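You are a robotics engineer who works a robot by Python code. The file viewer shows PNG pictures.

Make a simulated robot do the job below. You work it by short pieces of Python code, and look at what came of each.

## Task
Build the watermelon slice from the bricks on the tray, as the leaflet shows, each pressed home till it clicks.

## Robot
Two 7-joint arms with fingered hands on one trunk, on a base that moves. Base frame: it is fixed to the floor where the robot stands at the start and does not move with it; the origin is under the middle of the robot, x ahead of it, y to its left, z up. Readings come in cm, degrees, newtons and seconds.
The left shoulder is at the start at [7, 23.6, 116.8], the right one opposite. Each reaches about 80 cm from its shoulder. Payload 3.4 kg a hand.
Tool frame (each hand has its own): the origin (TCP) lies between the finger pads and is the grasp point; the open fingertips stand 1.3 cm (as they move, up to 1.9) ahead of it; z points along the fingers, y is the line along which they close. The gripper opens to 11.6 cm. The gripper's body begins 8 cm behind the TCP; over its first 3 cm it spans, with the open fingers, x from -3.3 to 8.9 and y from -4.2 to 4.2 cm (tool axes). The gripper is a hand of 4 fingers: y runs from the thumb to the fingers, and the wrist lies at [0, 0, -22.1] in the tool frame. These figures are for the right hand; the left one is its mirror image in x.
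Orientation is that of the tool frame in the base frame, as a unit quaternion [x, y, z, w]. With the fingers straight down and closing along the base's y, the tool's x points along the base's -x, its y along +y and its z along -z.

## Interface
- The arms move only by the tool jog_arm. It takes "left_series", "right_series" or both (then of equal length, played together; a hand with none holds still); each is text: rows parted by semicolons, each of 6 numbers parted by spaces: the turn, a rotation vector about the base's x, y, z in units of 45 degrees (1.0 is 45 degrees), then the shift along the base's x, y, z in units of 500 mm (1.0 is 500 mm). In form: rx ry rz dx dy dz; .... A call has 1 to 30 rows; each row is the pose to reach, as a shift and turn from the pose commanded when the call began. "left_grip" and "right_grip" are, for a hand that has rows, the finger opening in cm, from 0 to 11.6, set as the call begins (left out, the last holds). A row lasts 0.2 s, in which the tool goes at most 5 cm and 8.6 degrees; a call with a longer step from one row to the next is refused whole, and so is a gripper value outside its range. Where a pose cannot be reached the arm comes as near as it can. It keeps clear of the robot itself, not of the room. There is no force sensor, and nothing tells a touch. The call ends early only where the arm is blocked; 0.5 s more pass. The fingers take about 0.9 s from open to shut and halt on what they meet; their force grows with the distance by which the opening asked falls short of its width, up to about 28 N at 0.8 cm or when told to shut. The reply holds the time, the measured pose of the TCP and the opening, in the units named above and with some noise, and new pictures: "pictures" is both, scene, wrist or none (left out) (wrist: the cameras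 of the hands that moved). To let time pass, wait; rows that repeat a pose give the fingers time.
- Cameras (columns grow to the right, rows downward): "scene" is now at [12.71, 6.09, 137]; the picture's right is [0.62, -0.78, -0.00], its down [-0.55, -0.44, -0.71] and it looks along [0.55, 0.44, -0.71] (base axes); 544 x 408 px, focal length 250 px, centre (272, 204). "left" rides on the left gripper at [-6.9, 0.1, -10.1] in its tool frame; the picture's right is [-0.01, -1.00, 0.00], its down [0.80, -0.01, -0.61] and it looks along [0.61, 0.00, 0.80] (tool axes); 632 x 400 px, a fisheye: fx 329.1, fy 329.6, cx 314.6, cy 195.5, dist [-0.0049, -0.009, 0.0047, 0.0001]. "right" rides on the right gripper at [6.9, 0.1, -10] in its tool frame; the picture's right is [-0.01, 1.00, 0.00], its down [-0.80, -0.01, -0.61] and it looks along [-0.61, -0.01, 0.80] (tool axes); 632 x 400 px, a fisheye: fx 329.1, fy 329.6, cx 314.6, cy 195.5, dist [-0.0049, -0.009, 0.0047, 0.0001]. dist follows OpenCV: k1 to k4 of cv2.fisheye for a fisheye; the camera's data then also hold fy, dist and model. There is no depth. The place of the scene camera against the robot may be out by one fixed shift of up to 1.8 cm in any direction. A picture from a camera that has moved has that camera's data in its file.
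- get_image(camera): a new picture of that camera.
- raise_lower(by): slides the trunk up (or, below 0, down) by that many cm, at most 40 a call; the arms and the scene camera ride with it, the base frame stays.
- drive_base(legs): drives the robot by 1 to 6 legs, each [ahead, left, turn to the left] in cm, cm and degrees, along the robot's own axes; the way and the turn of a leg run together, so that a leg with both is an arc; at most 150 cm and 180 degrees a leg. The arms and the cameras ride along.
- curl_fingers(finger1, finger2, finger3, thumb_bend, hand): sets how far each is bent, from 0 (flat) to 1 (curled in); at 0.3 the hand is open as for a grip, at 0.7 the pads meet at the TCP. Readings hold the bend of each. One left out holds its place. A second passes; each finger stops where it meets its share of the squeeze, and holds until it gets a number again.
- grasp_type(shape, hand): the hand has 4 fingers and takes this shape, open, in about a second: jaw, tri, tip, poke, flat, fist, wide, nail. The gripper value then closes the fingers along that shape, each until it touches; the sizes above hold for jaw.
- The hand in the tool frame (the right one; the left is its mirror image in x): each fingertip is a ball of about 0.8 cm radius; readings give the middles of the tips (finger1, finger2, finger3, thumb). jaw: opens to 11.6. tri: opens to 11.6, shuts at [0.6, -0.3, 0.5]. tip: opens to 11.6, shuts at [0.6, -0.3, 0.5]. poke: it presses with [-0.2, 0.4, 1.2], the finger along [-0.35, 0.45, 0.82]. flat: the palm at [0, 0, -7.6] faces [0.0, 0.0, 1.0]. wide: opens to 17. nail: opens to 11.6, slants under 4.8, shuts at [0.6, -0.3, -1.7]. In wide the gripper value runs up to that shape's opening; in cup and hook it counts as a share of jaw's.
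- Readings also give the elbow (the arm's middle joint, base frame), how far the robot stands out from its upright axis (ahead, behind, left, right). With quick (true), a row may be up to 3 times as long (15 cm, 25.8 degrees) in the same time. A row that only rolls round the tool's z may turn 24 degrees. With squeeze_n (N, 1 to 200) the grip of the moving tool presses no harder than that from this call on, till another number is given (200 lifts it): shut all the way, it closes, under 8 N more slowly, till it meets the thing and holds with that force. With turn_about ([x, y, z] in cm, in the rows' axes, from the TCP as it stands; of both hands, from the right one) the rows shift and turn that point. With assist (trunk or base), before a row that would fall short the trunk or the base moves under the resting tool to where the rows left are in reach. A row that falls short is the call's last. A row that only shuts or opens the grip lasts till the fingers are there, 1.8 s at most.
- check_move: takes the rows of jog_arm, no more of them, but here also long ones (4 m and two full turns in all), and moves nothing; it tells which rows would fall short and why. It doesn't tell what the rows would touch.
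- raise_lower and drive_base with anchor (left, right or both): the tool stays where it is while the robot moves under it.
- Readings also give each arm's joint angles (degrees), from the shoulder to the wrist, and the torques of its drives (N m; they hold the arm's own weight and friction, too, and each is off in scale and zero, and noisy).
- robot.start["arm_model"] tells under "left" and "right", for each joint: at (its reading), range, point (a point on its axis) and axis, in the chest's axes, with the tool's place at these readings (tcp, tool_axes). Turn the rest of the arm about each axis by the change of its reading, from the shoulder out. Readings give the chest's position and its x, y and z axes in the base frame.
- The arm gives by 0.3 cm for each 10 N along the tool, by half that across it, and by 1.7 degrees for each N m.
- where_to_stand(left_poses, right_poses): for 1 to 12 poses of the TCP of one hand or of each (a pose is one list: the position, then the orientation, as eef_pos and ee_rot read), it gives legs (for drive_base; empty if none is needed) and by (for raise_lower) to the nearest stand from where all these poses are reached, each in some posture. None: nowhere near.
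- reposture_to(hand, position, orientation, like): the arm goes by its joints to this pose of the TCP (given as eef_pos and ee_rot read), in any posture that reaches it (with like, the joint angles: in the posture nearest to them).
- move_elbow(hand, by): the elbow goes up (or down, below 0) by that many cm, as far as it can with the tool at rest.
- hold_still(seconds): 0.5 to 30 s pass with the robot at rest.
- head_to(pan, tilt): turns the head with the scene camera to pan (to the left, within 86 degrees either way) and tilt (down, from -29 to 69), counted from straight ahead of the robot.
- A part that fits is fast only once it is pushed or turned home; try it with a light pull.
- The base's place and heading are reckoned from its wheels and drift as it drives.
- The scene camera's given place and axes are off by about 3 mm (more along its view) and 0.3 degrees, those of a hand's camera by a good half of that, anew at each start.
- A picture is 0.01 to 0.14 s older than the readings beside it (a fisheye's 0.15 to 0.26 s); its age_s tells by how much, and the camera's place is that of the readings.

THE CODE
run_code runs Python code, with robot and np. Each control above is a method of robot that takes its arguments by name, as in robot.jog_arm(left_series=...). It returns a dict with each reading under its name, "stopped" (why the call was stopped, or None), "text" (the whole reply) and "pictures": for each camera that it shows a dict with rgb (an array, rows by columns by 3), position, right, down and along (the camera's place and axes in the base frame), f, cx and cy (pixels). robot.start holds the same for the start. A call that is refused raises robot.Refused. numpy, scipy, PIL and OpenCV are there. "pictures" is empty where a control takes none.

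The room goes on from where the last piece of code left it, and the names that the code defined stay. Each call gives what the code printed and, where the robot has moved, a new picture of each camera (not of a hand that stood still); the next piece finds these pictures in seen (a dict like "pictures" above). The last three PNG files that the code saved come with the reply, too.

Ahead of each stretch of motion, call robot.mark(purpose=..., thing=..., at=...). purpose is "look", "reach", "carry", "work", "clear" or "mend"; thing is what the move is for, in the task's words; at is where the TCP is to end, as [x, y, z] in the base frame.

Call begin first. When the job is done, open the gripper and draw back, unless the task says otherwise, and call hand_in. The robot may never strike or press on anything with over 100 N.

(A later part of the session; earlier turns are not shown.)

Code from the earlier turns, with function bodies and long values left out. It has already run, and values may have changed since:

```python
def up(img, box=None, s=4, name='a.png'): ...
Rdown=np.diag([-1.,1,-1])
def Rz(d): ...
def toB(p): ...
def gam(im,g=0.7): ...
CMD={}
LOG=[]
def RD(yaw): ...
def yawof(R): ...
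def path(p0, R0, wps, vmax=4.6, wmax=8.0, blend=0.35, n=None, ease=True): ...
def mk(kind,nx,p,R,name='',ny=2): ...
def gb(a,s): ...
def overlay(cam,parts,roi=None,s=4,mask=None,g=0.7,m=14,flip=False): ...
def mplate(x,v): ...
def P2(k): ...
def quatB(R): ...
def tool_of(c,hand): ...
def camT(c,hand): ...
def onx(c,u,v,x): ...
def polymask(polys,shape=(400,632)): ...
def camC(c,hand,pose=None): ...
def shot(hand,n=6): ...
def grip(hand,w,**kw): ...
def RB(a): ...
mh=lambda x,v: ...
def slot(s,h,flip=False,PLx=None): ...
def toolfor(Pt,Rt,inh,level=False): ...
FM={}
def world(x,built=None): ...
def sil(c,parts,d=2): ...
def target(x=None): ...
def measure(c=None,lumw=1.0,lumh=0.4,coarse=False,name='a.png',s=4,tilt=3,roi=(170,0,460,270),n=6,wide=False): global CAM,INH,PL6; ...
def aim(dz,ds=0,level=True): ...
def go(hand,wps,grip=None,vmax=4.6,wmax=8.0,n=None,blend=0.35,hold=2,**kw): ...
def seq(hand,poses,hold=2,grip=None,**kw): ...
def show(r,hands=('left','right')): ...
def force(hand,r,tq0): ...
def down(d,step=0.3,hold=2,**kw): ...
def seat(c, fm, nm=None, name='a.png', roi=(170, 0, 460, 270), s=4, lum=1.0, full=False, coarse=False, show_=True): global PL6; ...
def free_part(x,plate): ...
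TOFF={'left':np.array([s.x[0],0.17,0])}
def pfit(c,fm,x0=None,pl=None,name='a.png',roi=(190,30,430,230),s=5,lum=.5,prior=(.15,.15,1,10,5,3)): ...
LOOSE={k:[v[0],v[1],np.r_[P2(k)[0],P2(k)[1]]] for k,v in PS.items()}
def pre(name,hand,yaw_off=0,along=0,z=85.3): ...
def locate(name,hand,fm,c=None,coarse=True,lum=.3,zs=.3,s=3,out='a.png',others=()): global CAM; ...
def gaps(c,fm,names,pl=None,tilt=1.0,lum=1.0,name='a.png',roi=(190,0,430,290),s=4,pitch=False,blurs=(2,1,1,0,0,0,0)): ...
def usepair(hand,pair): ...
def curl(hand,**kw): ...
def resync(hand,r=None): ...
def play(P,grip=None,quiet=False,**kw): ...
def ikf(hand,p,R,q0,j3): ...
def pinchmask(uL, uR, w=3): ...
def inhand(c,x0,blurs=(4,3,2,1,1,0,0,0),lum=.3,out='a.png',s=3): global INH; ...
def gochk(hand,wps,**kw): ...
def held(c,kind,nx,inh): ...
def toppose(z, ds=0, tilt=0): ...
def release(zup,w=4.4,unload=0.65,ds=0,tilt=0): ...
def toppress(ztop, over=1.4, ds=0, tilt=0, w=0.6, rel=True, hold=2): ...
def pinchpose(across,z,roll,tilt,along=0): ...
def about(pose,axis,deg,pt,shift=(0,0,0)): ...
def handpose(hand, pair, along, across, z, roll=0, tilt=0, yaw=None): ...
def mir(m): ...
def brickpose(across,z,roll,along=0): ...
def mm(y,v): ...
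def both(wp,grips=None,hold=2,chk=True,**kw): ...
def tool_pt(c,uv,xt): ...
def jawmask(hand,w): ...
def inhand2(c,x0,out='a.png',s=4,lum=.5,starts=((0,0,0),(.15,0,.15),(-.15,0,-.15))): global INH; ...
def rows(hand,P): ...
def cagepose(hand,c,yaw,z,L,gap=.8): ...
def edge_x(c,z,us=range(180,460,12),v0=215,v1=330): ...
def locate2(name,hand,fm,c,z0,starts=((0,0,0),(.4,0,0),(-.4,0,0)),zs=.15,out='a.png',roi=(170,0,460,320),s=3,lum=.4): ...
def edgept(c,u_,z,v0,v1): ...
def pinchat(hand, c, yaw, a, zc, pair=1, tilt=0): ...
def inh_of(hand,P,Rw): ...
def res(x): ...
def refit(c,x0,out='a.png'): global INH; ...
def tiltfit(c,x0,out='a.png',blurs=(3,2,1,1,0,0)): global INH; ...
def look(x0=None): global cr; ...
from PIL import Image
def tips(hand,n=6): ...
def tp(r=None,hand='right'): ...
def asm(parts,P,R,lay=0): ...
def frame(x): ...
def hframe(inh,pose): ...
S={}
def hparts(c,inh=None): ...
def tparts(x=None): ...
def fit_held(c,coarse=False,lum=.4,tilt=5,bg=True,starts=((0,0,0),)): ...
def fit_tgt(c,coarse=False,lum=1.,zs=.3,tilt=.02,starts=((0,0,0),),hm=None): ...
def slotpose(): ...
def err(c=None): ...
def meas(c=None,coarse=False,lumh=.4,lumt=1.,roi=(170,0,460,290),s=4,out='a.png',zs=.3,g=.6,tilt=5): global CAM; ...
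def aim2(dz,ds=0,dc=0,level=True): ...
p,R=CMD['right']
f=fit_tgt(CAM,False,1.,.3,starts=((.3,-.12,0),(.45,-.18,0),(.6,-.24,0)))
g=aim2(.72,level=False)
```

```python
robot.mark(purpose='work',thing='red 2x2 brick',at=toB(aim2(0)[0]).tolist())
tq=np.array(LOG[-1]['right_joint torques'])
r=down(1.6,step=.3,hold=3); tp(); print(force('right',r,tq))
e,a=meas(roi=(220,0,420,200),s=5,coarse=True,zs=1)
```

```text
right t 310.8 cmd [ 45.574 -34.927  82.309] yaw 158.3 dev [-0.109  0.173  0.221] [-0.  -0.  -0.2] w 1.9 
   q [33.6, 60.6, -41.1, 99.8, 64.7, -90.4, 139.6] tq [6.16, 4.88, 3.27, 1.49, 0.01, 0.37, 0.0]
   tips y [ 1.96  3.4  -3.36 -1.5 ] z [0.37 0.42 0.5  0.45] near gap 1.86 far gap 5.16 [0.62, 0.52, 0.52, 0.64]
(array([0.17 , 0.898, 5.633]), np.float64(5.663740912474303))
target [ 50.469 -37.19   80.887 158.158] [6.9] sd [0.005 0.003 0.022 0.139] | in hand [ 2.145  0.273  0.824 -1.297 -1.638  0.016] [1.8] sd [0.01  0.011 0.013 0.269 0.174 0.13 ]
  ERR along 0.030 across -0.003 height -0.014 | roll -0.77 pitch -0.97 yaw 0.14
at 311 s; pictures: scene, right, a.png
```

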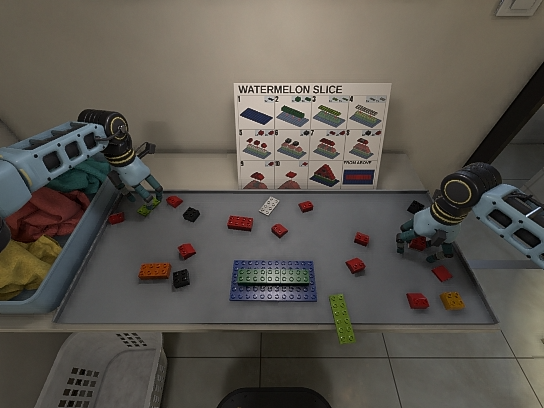

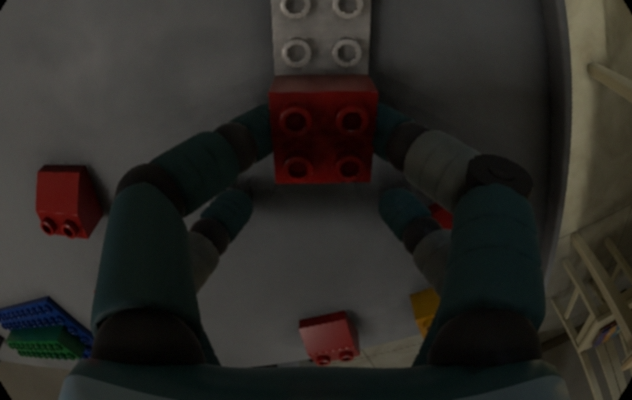

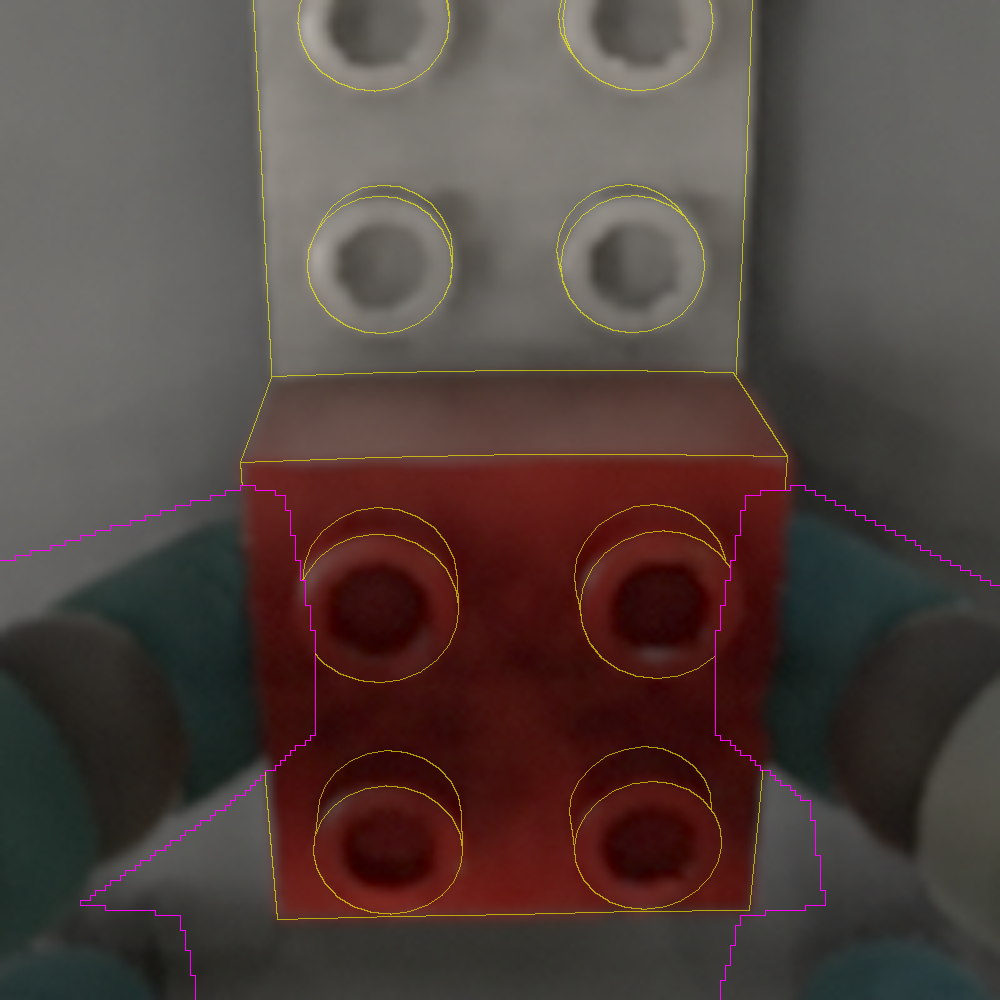

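```python
robot.mark(purpose='carry',thing='white 2x6 plate with the red 2x2 on it',at=toB(np.array([31.1,-13.8,83.6])).tolist())
p,R=CMD['right']
r=seq('right',[(p+[0,0,z],R) for z in (.4,1.0,1.8,2.6)],hold=3); tp()
c=shot('right')
S['held']=[('r22','brick',2,0,0,False),('w6','plate',6,-3.2,-.64,False)]
f=fit_held(c,True,lum=.8,bg=False,tilt=20); print(S['inh'],f['rms'],f['sd'])
Image.fromarray(overlay(c,hparts(c),roi=(220,0,420,200),s=5,mask=S['fm'],g=.6)).save('a.png')
```

```text
right t 312.3 cmd [ 45.574 -34.927  84.909] yaw 158.3 dev [-0.032  0.045 -0.099] [ 0.2  0.2 -0. ] w 1.89 
   q [35.2, 61.6, -39.6, 101.5, 66.7, -93.6, 140.0] tq [9.35, 4.91, 5.74, 2.09, -0.02, 0.19, -0.03]
   tips y [ 1.81  3.4  -3.36 -1.5 ] z [0.41 0.42 0.5  0.45] near gap 1.71 far gap 5.16 [0.62, 0.52, 0.52, 0.65]
[ 2.154  0.289  0.943 -0.645 -0.634  0.173] [4.2] [0.004 0.005 0.008 0.152 0.127 0.076]
at 312 s; pictures: scene, right, a.png
```

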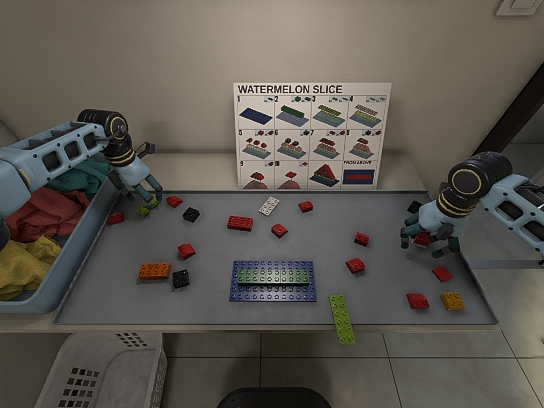

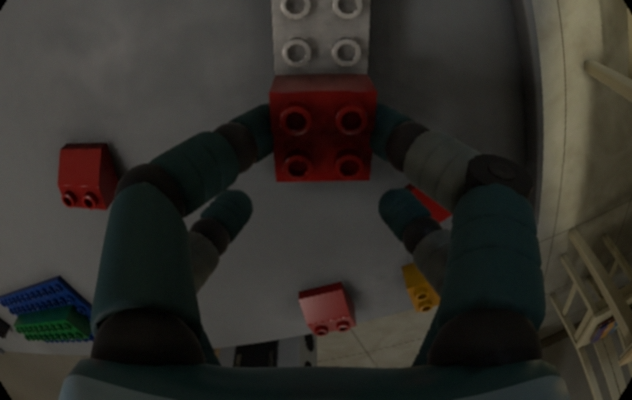

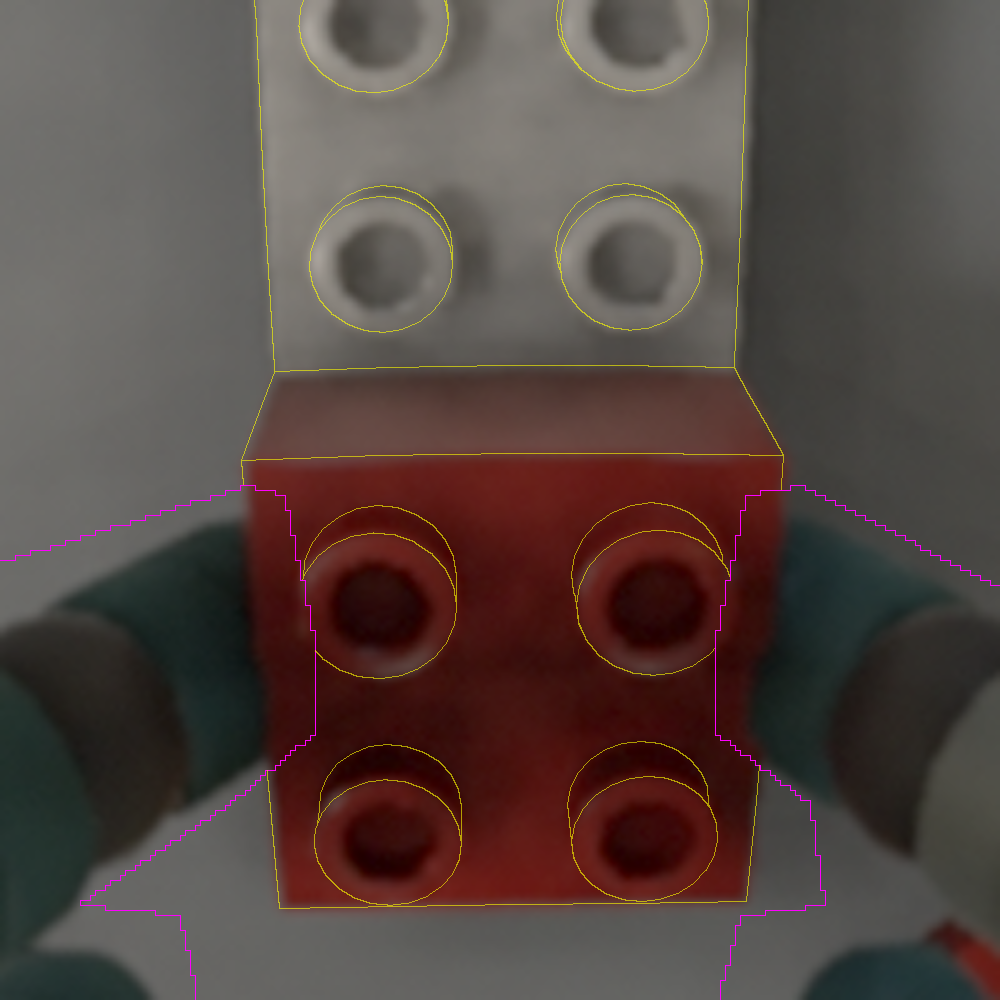

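```python
S.update(tp=[('l6','plate',6,0,0,False)],tx=np.r_[LOOSE['l6'][2][:2],81.0,LOOSE['l6'][2][2]+180,0,0],slot=(-3.2,1.28,False))
g=aim2(1.6); print(g[0],yawof(g[1]))
p,R=CMD['right']
r=gochk('right',[(p+[-1.5,2,2.2],R@Rz(-2)),(g[0]+[1.5,-2.5,2.3],RD(182)),g],vmax=4,hold=3); tp()
c=shot('right'); CAM=c
fh=fit_held(c,False,lum=.8,bg=False)
ft=fit_tgt(c,True,lum=.3,starts=((0,0,0),(.4,0,0),(-.4,0,0),(0,.3,0),(0,-.3,0)))
e,a=meas(c,lumh=.8,lumt=.3,roi=(200,0,440,290),s=4)
```

```text
[ 30.971 -13.506  84.823] -175.06347579070334
right t 315.0 cmd [ 30.971 -13.506  84.823] yaw -175.1 dev [-0.013  0.033 -0.243] [ 0.1 -0.  -0.1] w 1.9 
   q [33.5, 45.0, -57.2, 134.8, 54.4, -106.0, 158.3] tq [6.47, 2.06, 3.7, 3.81, -0.01, 0.25, -0.07]
   tips y [ 1.81  3.4  -3.36 -1.5 ] z [0.41 0.42 0.5  0.45] near gap 1.71 far gap 5.16 [0.62, 0.52, 0.52, 0.64]
target [ 30.003 -13.846  81.208 185.228] [2.2] sd [0.026 0.014 0.031 0.232] | in hand [ 2.154  0.29   0.939 -0.411 -1.369  0.133] [4.6] sd [0.004 0.005 0.008 0.134 0.123 0.075]
  ERR along 0.053 across 0.050 height 1.396 | roll -0.41 pitch -1.37 yaw -0.16
at 315 s; pictures: scene, right, a.png
```

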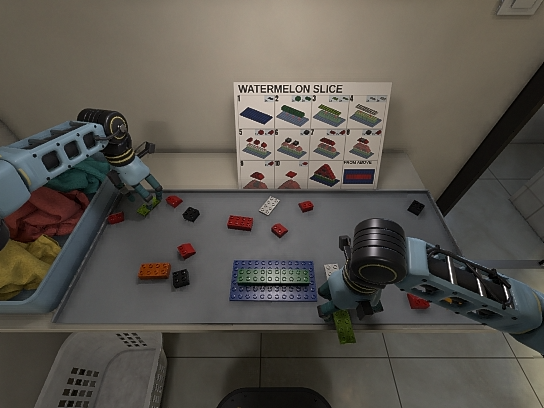

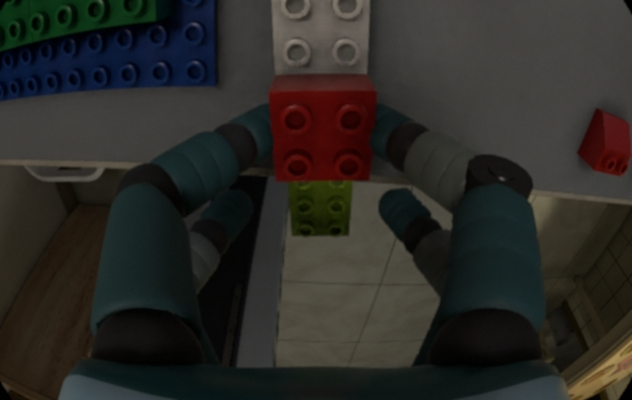

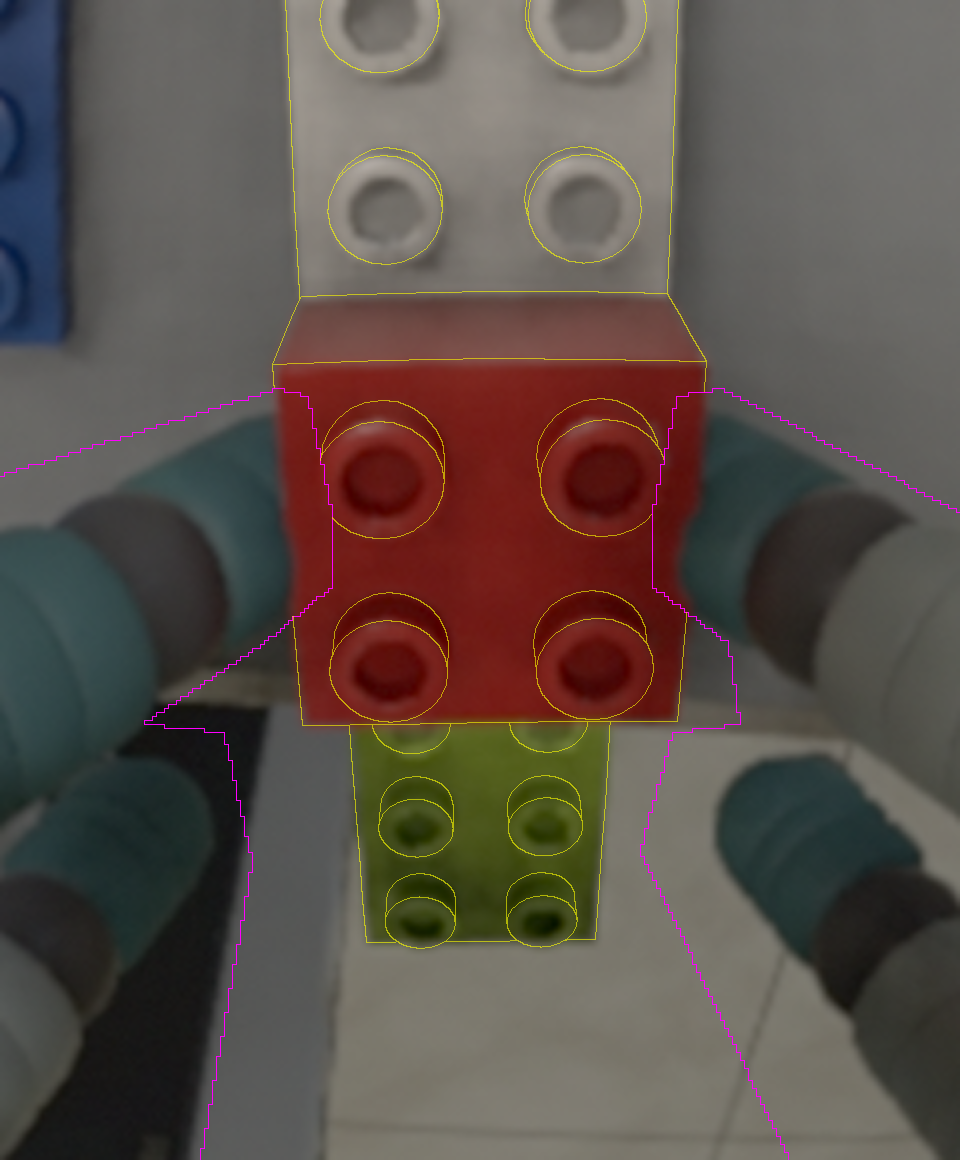

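```python
g=aim2(.72,level=False)
r=go('right',[g],vmax=.5,hold=3); tp()
e,a=meas(lumh=.8,lumt=.3,roi=(200,0,440,290),s=4)
```

```text
right t 316.3 cmd [ 30.996 -13.452  84.093] yaw -174.9 dev [ 0.003  0.155 -0.173] [-0.3 -0.  -0.2] w 1.9 
   q [32.9, 45.0, -58.6, 134.9, 51.5, -105.1, 158.4] tq [6.65, 1.35, 3.46, 3.44, -0.07, 0.18, 0.0]
   tips y [ 1.81  3.4  -3.36 -1.5 ] z [0.41 0.42 0.5  0.45] near gap 1.71 far gap 5.16 [0.62, 0.52, 0.52, 0.64]
target [ 29.89  -13.834  81.162 185.535] [2.9] sd [0.026 0.009 0.031 0.175] | in hand [ 2.158  0.29   0.938 -0.464 -1.321  0.145] [4.4] sd [0.004 0.004 0.009 0.128 0.109 0.079]
  ERR along -0.116 across 0.040 height 0.767 | roll -0.05 pitch 0.05 yaw -0.29
at 316 s; pictures: scene, right, a.png
```

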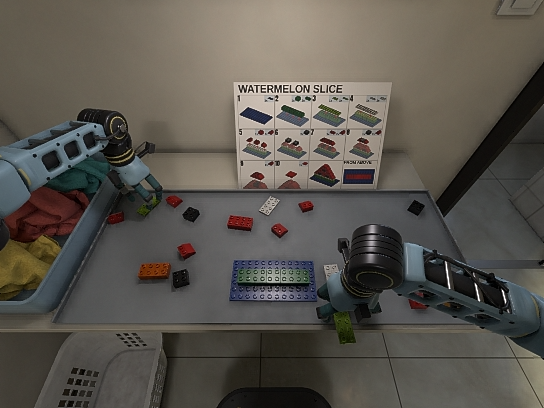

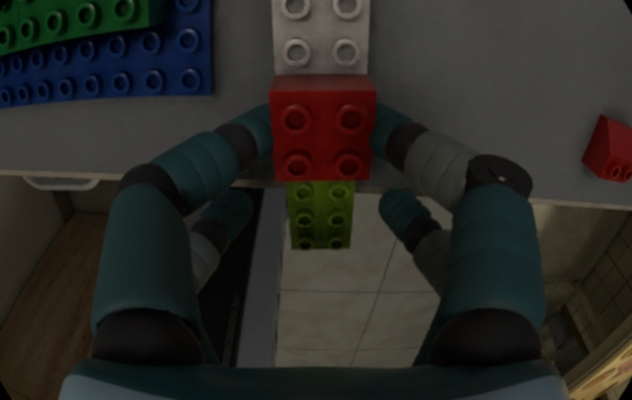

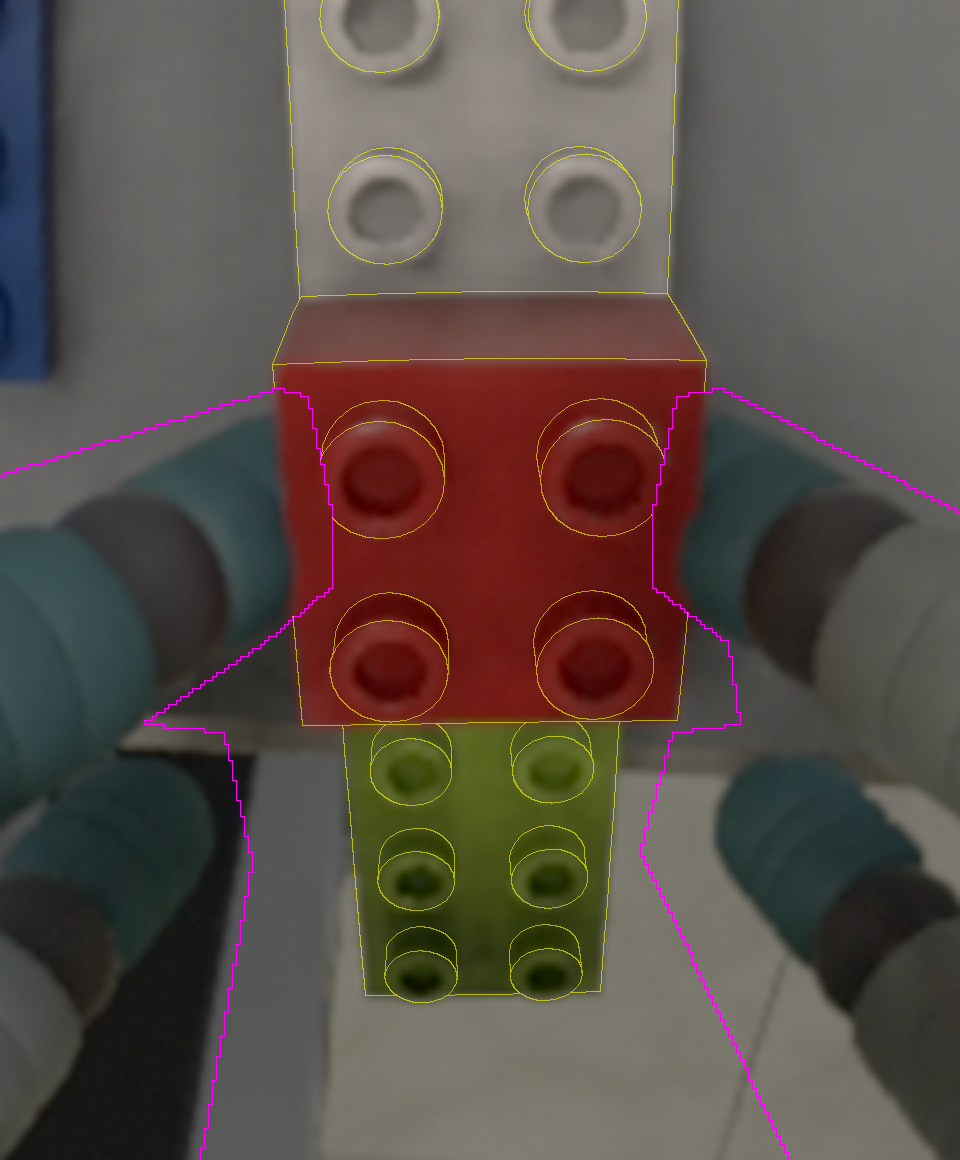

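```python
robot.mark(purpose='work',thing='white 2x6 plate',at=toB(aim2(0)[0]).tolist())
tq=np.array(LOG[-1]['right_joint torques'])
P=[aim2(z,ds=-.015,level=False) for z in (.68,.58,.45,.25,0,-.25)]
r=seq('right',P,hold=3); tp(); print(force('right',r,tq))
e,a=meas(lumh=.8,lumt=.3,roi=(200,0,440,290),s=4,coarse=True,zs=1)
```

```text
right t 318.2 cmd [ 30.892 -13.432  83.077] yaw -174.6 dev [0.01  0.122 0.053] [-0.3 -0.3 -0. ] w 1.91 
   q [32.1, 45.4, -59.4, 134.5, 50.0, -103.8, 157.5] tq [5.08, 1.71, 2.67, 2.24, -0.09, 0.16, -0.01]
   tips y [ 1.81  3.4  -3.36 -1.5 ] z [0.41 0.42 0.5  0.45] near gap 1.71 far gap 5.16 [0.62, 0.52, 0.52, 0.64]
(array([-0.413, -0.234,  5.972]), np.float64(5.55434169966498))
target [ 29.866 -13.812  80.875 185.627] [3.2] sd [0.018 0.009 0.021 0.165] | in hand [ 2.185  0.298  0.85  -0.561 -1.999  0.218] [4.5] sd [0.004 0.004 0.008 0.109 0.105 0.066]
  ERR along -0.062 across 0.036 height 0.125 | roll -0.10 pitch -0.68 yaw -0.02
at 318 s; pictures: scene, right, a.png
```

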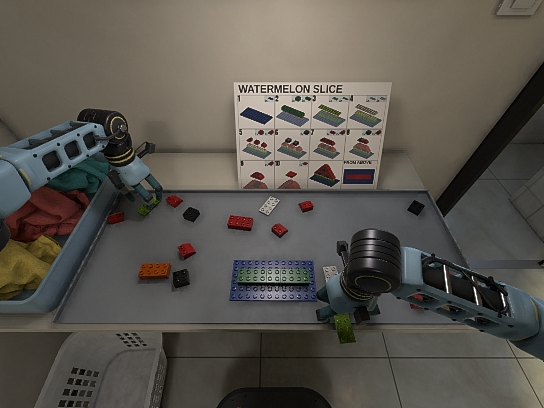

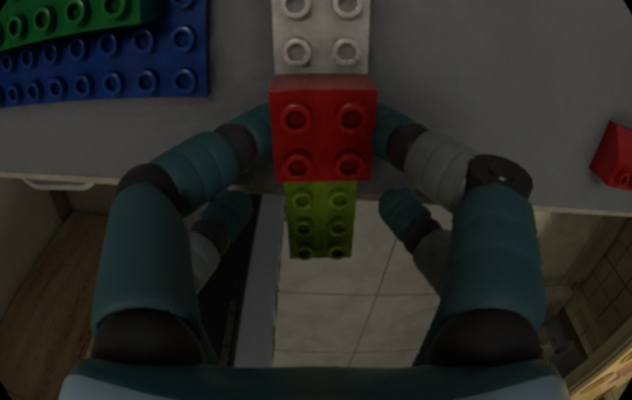

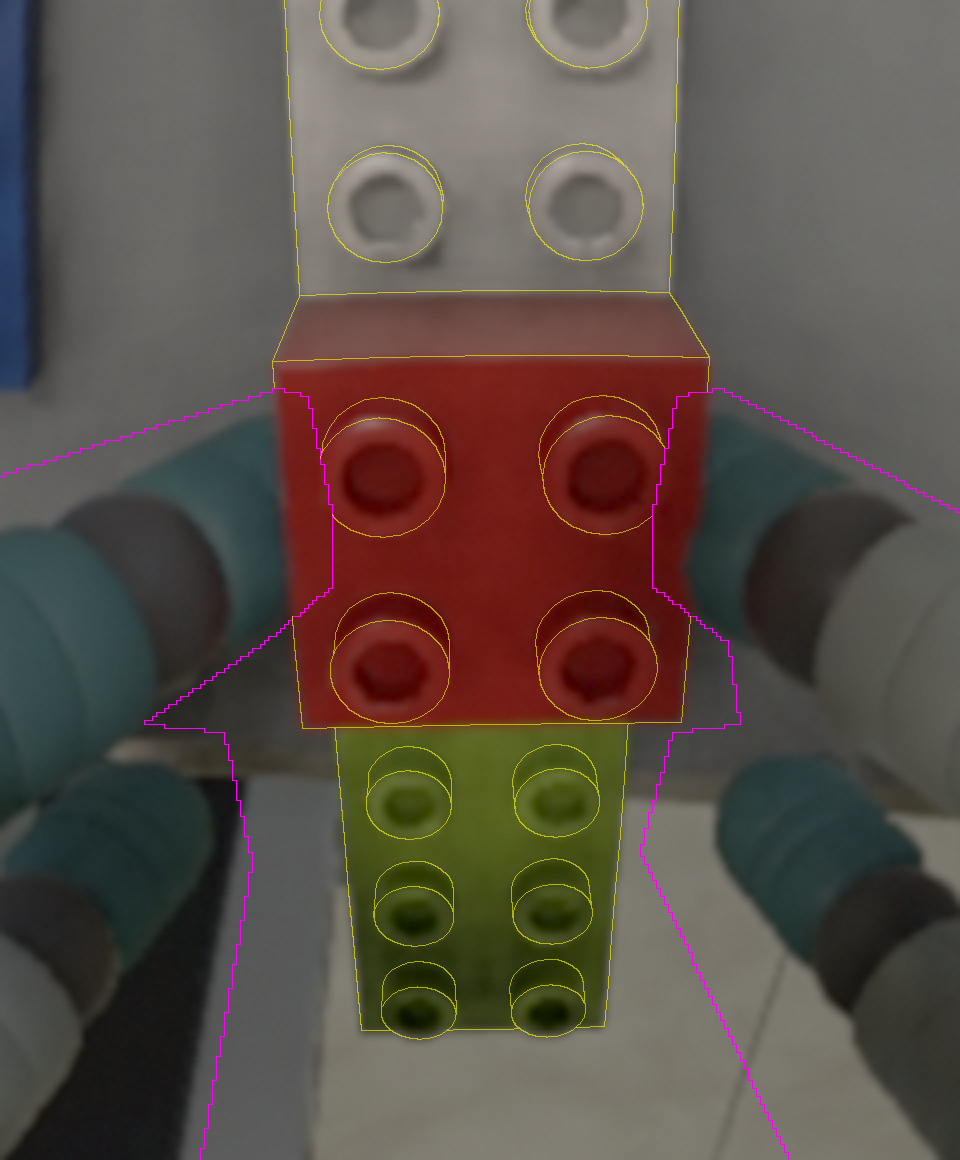

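```python
r=down(.6,step=.3,hold=3); tp(); print(force('right',r,tq))
e,a=meas(lumh=.8,lumt=.3,roi=(200,0,440,290),s=4,coarse=True,zs=1)
```

```text
right t 319.3 cmd [ 30.892 -13.432  82.477] yaw -174.6 dev [0.06  0.117 0.483] [-0.1 -0.8 -0. ] w 1.91 
   q [31.9, 45.5, -59.6, 134.4, 49.4, -103.4, 157.4] tq [2.68, 2.65, 0.14, -0.17, 0.05, 0.47, -0.02]
   tips y [ 1.81  3.4  -3.36 -1.47] z [0.41 0.42 0.5  0.35] near gap 1.68 far gap 5.16 [0.62, 0.52, 0.52, 0.64]
(array([-1.298, -0.858, 18.262]), np.float64(16.882481888901175))
target [ 29.892 -13.806  80.484 185.44 ] [3.1] sd [0.022 0.009 0.024 0.165] | in hand [ 2.176  0.286  0.744 -0.662 -2.083  0.132] [4.6] sd [0.004 0.004 0.008 0.124 0.105 0.076]
  ERR along -0.024 across 0.016 height 0.023 | roll -0.20 pitch -0.76 yaw 0.08
at 319 s; pictures: scene, a.png
```

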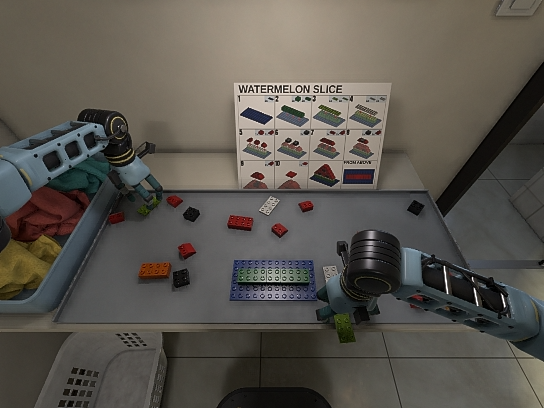

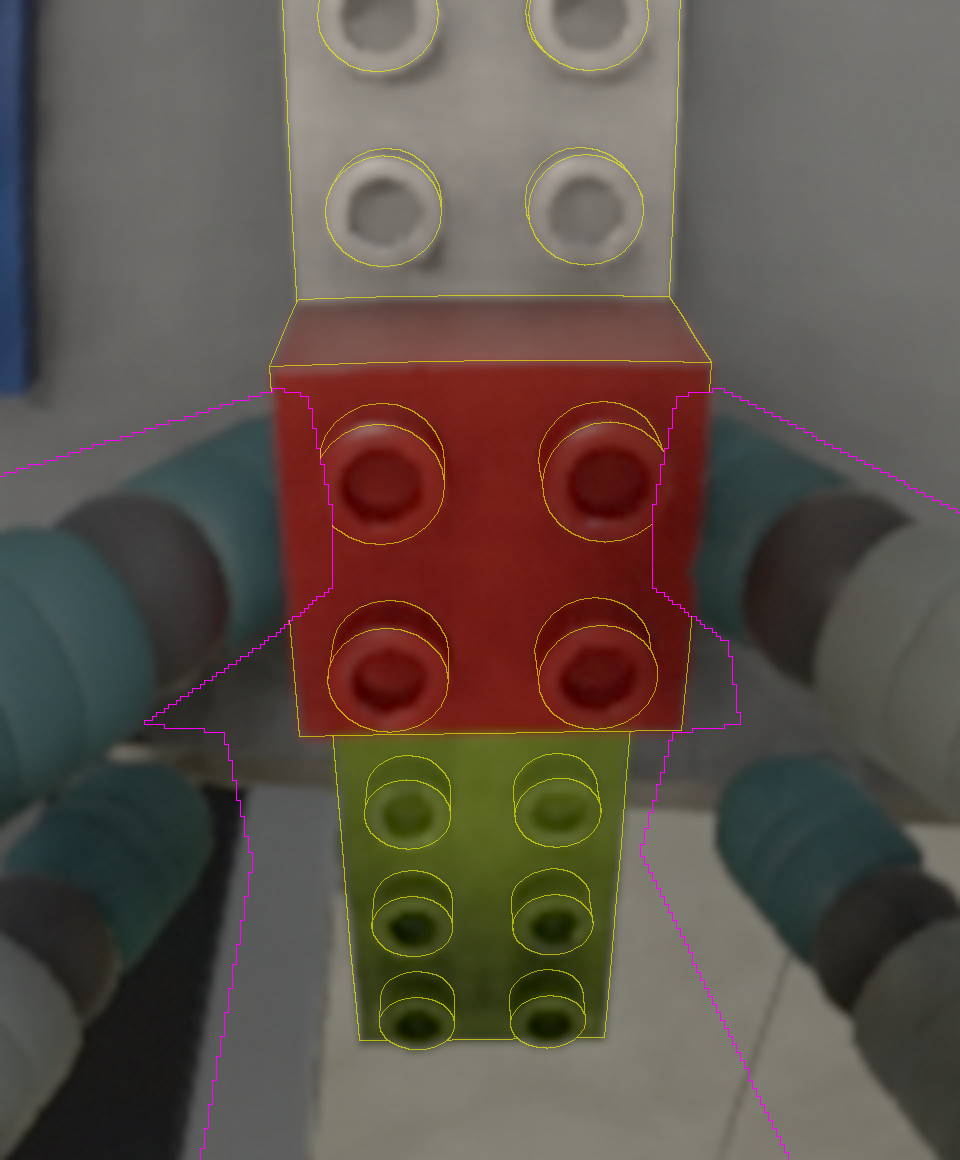

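```python
cl=shot('left',8)
fm=FM['left','jawopen']
x4=locate2('l4','left',fm,cl,80.85,starts=((0,0,0),),out=None,lum=.3)
fm2=polymask([[(0,400),(80,400),(80,180),(130,140),(230,95),(252,110),(252,140),(215,165),(260,190),(258,215),(225,245),(205,300),(420,300),(360,210),(365,180),(400,170),(372,130),(378,100),(400,98),(540,180),(545,400)]])
x1=locate2('s1','left',fm2,cl,80.85,out=None,lum=.3,zs=.03)
x2=locate2('s2','left',fm2,cl,80.85,out=None,lum=.3,zs=.1)
xb=locate2('bk2','left',fm2,cl,80.85,out=None,lum=1,zs=.1)
P=[mk(LOOSE[n][0],LOOSE[n][1],[x[0],x[1],x[3]],x[2]) for n,x in (('l4',x4),('s1',x1),('s2',x2),('bk2',xb))]
Image.fromarray(overlay(cl,P,roi=(150,0,632,320),s=3,mask=fm2)).save('a.png')
u=Rz(x4[2]+180)[:,0][:2]; v=Rz(x4[2]+180)[:,1][:2]; o=x4[:2]+u*4.8
print('red at',o)
for a in (1.585,-1.585):
    for b in (1.585,-1.585):
        q=x1[:2]+Rz(x1[2])[:2,:2]@[a,b]; print('s1 corner',a,b,q,'s %.2f lateral %.2f'%((q-o)@u,(q-o)@v))
```

```text
locate l4 [ 60.365  36.082 -27.118  80.756] moved [0.151 0.146 0.005] [2.1]
locate s1 [56.149 43.499 23.566 80.81 ] moved [0.099 0.109 0.866] [1.9]
locate s2 [ 61.935  29.067 -34.919  80.814] moved [ 0.033  0.269 -1.872] [3.4]
locate bk2 [ 56.742  23.106 -24.565  80.759] moved [ 0.027  0.247 -0.573] [8.2]
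red at [56.093 38.27 ]
s1 corner 1.585 1.585 [56.968 45.585] s 2.56 lateral -6.91
s1 corner 1.585 -1.585 [58.235 42.679] s 0.10 lateral -4.90
s1 corner -1.585 1.585 [54.062 44.318] s 4.56 lateral -4.46
s1 corner -1.585 -1.585 [55.33  41.412] s 2.11 lateral -2.45
at 319 s; pictures: a.png
```

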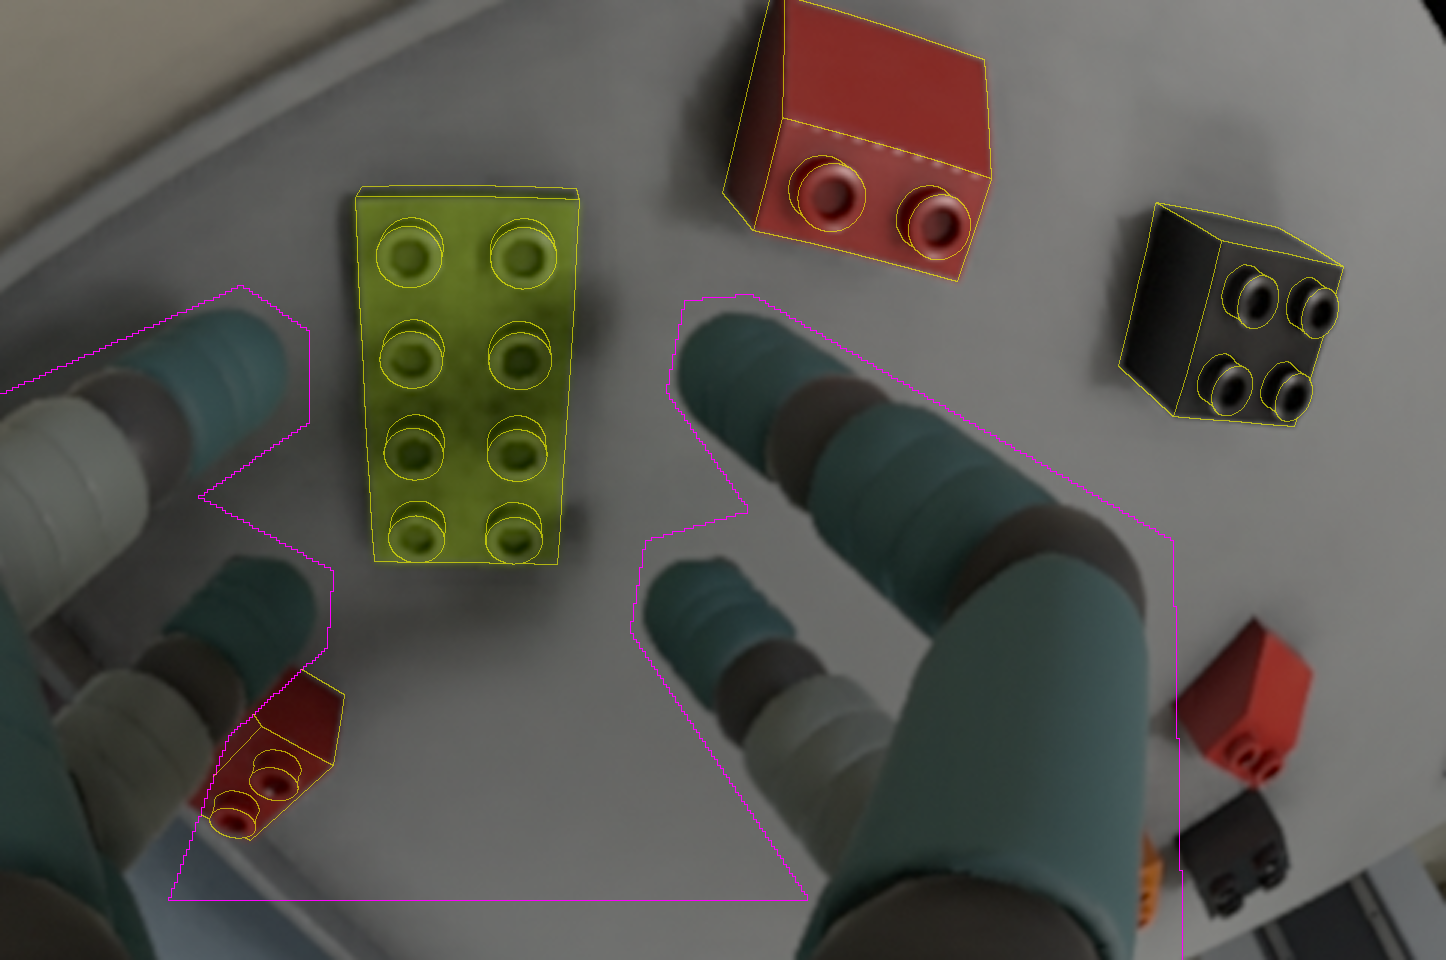

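```python
L4=np.r_[x4[:2],x4[3],x4[2]]
Pa,Ra=hframe(S['inh'],CMD['right']); print(Pa,yawof(Ra@Rdown))
AS=[('r22','brick',2,0,0,False),('w6','plate',6,-3.2,-.64,False),('l6','plate',6,3.2,-1.28,False)]
usepair('left',1)
ya=5.45
gl=(np.r_[Pa[:2]+[.06,.1],86.7]-RD(ya)@TOFF['left'],RD(ya))
p,R=CMD['right']
robot.mark(purpose='clear',thing='red 2x2 brick',at=toB(np.array([36,-34,90.])).tolist())
Pr=[(p+[0,0,.4],R),(p+[0,0,.65],R),(p+[0,0,.7],R),(p+[0,0,.75],R)]+path(p+[0,0,.75],R,[(p+[0,0,5],R@Rz(-3)),(np.array([34,-28,90.]),RD(-110)),(np.array([36,-34,90.]),RD(-40))],vmax=4.4,wmax=8.4,blend=.2)
pl_,Rl=CMD['left']
Pl=path(pl_,Rl,[(pl_+[-2,-3,4],Rl),(np.array([38,2,91.]),RD(-3)),(gl[0]+[.5,1.5,2.5],gl[1]),gl],vmax=3.6)
n=max(len(Pr),len(Pl)); print(len(Pr),len(Pl))
Pl=[(pl_,Rl)]*(n-len(Pl))+Pl
for i in range(0,n,2): print(i,Pr[i][0].round(1),Pl[i][0].round(1),round(np.linalg.norm(Pr[i][0]-Pl[i][0]),1))
for h,P in (('left',Pl),('right',Pr)): print(robot.check_move(**{h+'_series':rows(h,P)})['text'])
```

```text
[ 33.103 -13.516  81.786] -174.4778330778398
22 18
0 [ 30.9 -13.4  82.9] [60.1 35.7 85. ] 57.2
2 [ 30.9 -13.4  83.2] [60.1 35.7 85. ] 57.2
4 [ 30.9 -13.4  85.3] [59.4 34.8 86.3] 56.0
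6 [ 31.5 -16.4  88. ] [56.1 29.8 89.2] 52.3
8 [ 32.3 -20.2  88.7] [52.2 23.8 89.6] 48.3
10 [ 33.2 -24.1  89.3] [48.3 17.8 90. ] 44.6
12 [ 34.  -27.8  89.9] [44.4 11.8 90.4] 41.0
14 [ 34.5 -29.4  90. ] [40.5  5.8 90.8] 35.8
16 [ 34.9 -30.8  90. ] [37.  -0.4 90.7] 30.5
18 [ 35.4 -32.2  90. ] [34.1 -6.9 89.9] 25.4
20 [ 35.9 -33.7  90. ] [ 31.5 -12.8  88.1] 21.4
left hand would fall short: row 19, 20, 21, 22 (row 19: the arm would meet the other arm; short by 0.6 cm and 0.0 degrees; the last pose is in reach with the trunk moved by -25.0 cm; with assist the robot looks for a place from which the rows are in reach)
left fingertips at the last pose, as now bent (base frame): [[50.5, 32.6, 86.3], [47.0, 31.1, 86.2], [49.4, 25.4, 86.2], [52.8, 26.8, 86.2]]
every row is in reach
right fingertips at the last pose, as now bent (base frame): [[59.4, 13.6, 89.5], [63.5, 13.5, 89.4], [60.8, 7.2, 89.4], [58.2, 10.4, 89.5]]
at 319 s; pictures: scene
```

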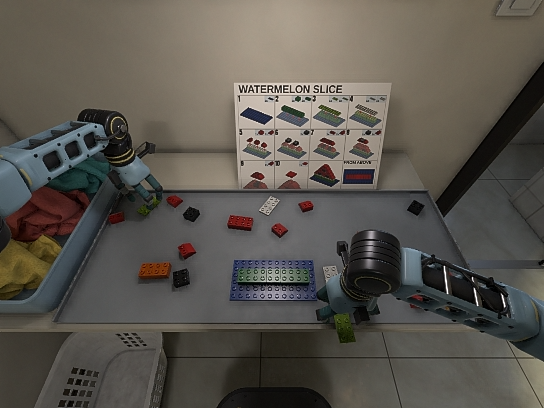

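```python
t=robot.check_move(left_series=rows('left',Pl),right_series=rows('right',Pr))['text']; print(t)
if 'fall short' not in t:
    r=play({'left':Pl+[Pl[-1]]*3,'right':Pr+[Pr[-1]]*3},{'right':4.2})
    c=shot('left'); CAM=c
    S.update(hand='left',held=[],tp=AS,tx=np.r_[Pa[:2],82.05,185.45,0,0],fm=FM['left','jawopen'])
    ft=fit_tgt(c,True,lum=.5,starts=((0,0,0),(.4,0,0),(-.4,0,0)));print(ft['x'],ft['rms'],ft['sd'])
    Image.fromarray(overlay(c,tparts(),roi=(200,0,440,290),s=4,mask=S['fm'],g=.6)).save('a.png')
```

```text
every row is in reach
left fingertips at the last pose, as now bent (base frame): [[50.5, 32.6, 86.3], [47.0, 31.1, 86.2], [49.4, 25.4, 86.2], [52.8, 26.8, 86.2]]
right fingertips at the last pose, as now bent (base frame): [[59.4, 13.6, 89.5], [63.5, 13.5, 89.4], [60.8, 7.2, 89.4], [58.2, 10.4, 89.5]]
left t 325.1 cmd [ 31.138 -13.78   86.7  ] yaw 5.5 dev [ 0.099 -0.08   0.02 ] [ 0.1 -0.   0. ] w 4.6 
   q [86.3, -9.9, -101.0, 89.3, -93.7, 79.6, 15.4] tq [11.09, -0.53, 6.02, -0.15, 0.0, -0.11, 0.1]
right t 325.1 cmd [ 36. -34.  90.] yaw -40.0 dev [-0.001 -0.037 -0.08 ] [ 0.1 -0.2  0.1] w 4.3 
   q [35.1, 87.1, -43.5, 127.0, 83.0, -84.5, -10.9] tq [6.18, 4.77, 5.3, 0.96, -0.06, 0.1, 0.04]
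[ 32.967 -13.033  82.014 185.265   0.004  -0.011] [4.1] [0.005 0.002 0.012 0.04  0.02  0.019]
at 325 s; pictures: scene, right, left, a.png
```

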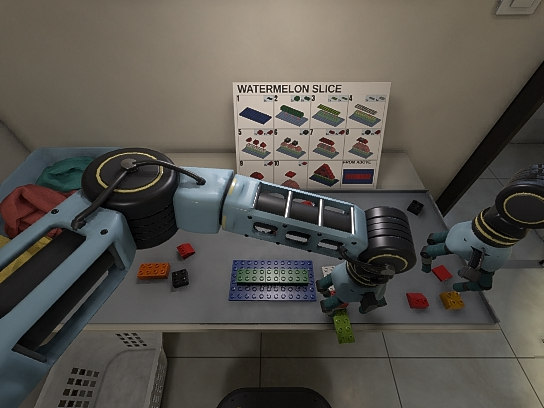

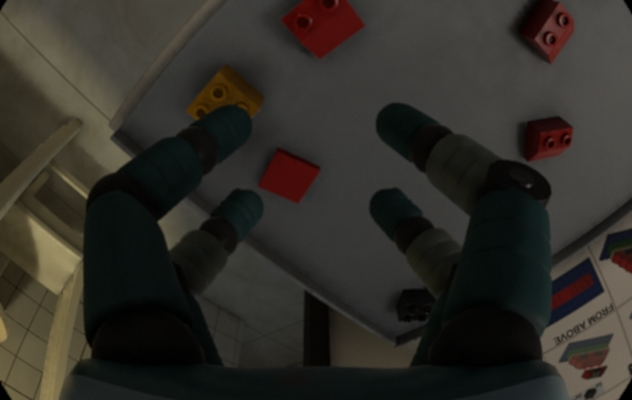

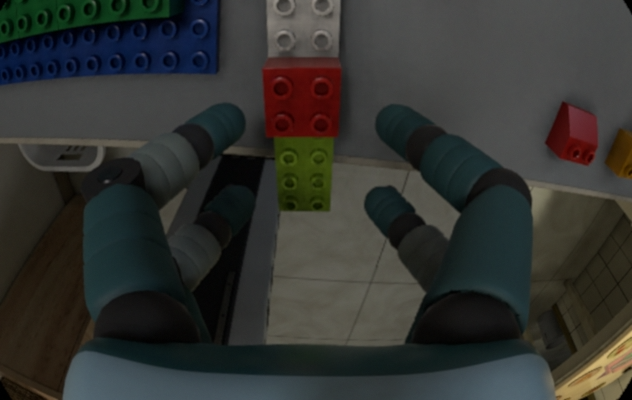

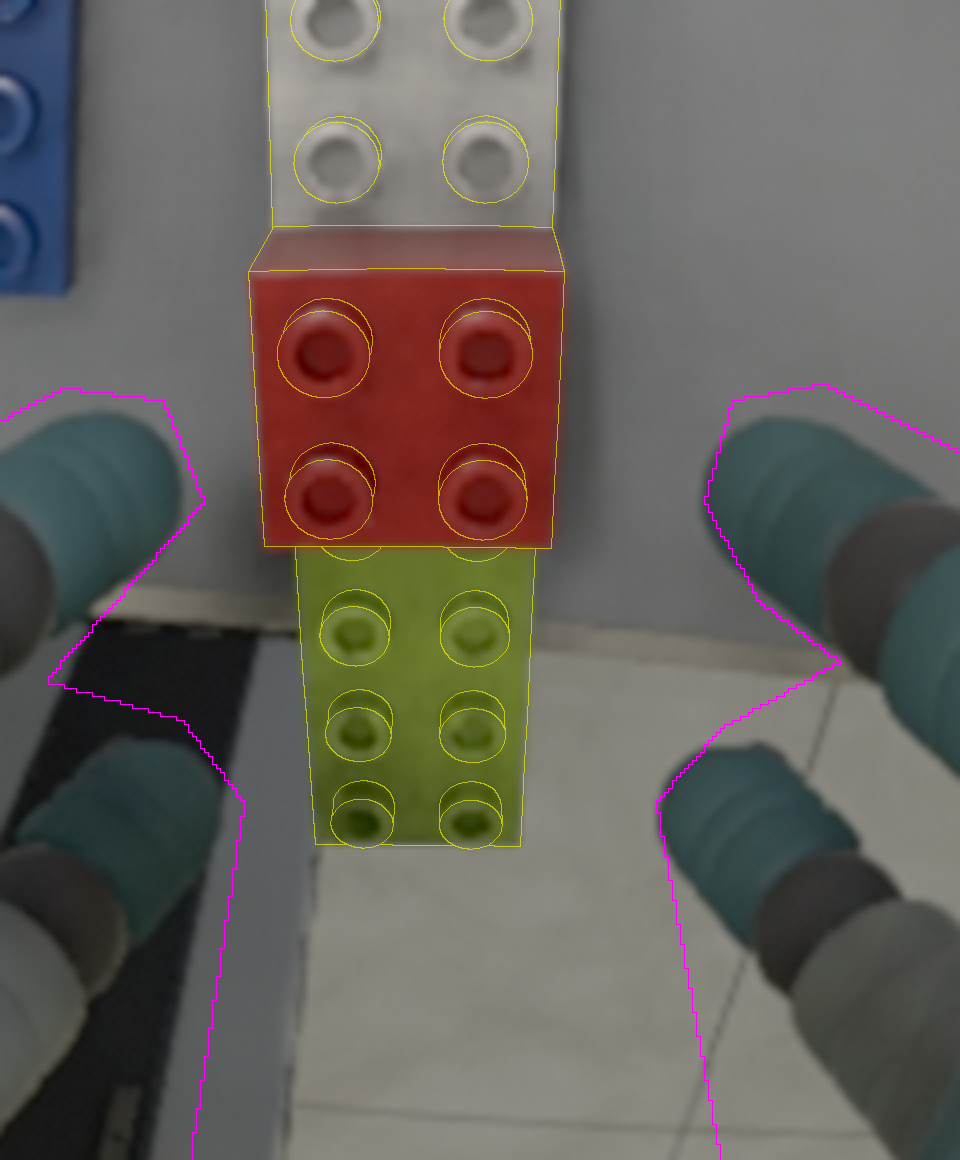

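```python
tx=S['tx']; R=RD(tx[3]-180); g=(np.r_[tx[:2],tx[2]+1.36]-R@TOFF['left'],R)
robot.mark(purpose='reach',thing='red 2x2 brick with the two long plates',at=toB(g[0]).tolist())
r=go('left',[(g[0]+[0,0,1.8],R),g],vmax=1.6,hold=1)
r=grip('left',0,squeeze_n=6); tp(hand='left')
robot.mark(purpose='carry',thing='red 2x2 brick with the two long plates',at=toB(np.array([54.4,39.1,83.4])).tolist())
r=seq('left',[(g[0]+[0,0,z],R) for z in (0,0,.4,1.2,2.4,3.4)],hold=2,grip=0,squeeze_n=200); tp(hand='left')
c=shot('left'); up(gam(c['rgb']),(170,0,460,300),4,'a.png')
```

```text
left t 326.4 cmd [ 30.941 -13.39   83.374] yaw 5.3 dev [ 0.094 -0.033  0.076] [ 0.2 -0.   0.3] w 4.6 
   q [83.4, -10.0, -104.5, 88.4, -96.3, 76.6, 15.6] tq [10.62, -1.58, 5.85, 0.07, -0.07, -0.18, 0.18]
left t 327.8 cmd [ 30.941 -13.39   83.374] yaw 5.3 dev [ 0.082 -0.039  0.076] [ 0.1 -0.   0.2] w 2.09 
   q [83.4, -10.0, -104.5, 88.5, -96.4, 76.5, 15.6] tq [10.91, -1.25, 5.82, -0.09, 0.03, -0.06, 0.12]
   tips y [ 2.4   1.27 -0.96 -2.24] z [0.49 0.51 0.47 0.49] near gap 3.04 far gap 0.63 [0.59, 0.66, 0.68, 0.61]
left t 329.6 cmd [ 30.941 -13.39   86.774] yaw 5.3 dev [-0.02   0.075 -0.074] [ 0.1 -0.   0.3] w 1.71 
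   q [86.6, -9.0, -100.9, 90.8, -93.6, 79.7, 16.0] tq [11.65, -1.37, 6.44, -0.43, 0.08, -0.02, 0.14]
   tips y [ 2.25  0.63 -0.32 -1.93] z [0.28 0.38 0.36 0.28] near gap 2.58 far gap -0.65 [0.6, 0.71, 0.72, 0.61]
at 330 s; pictures: scene, left, a.png
```

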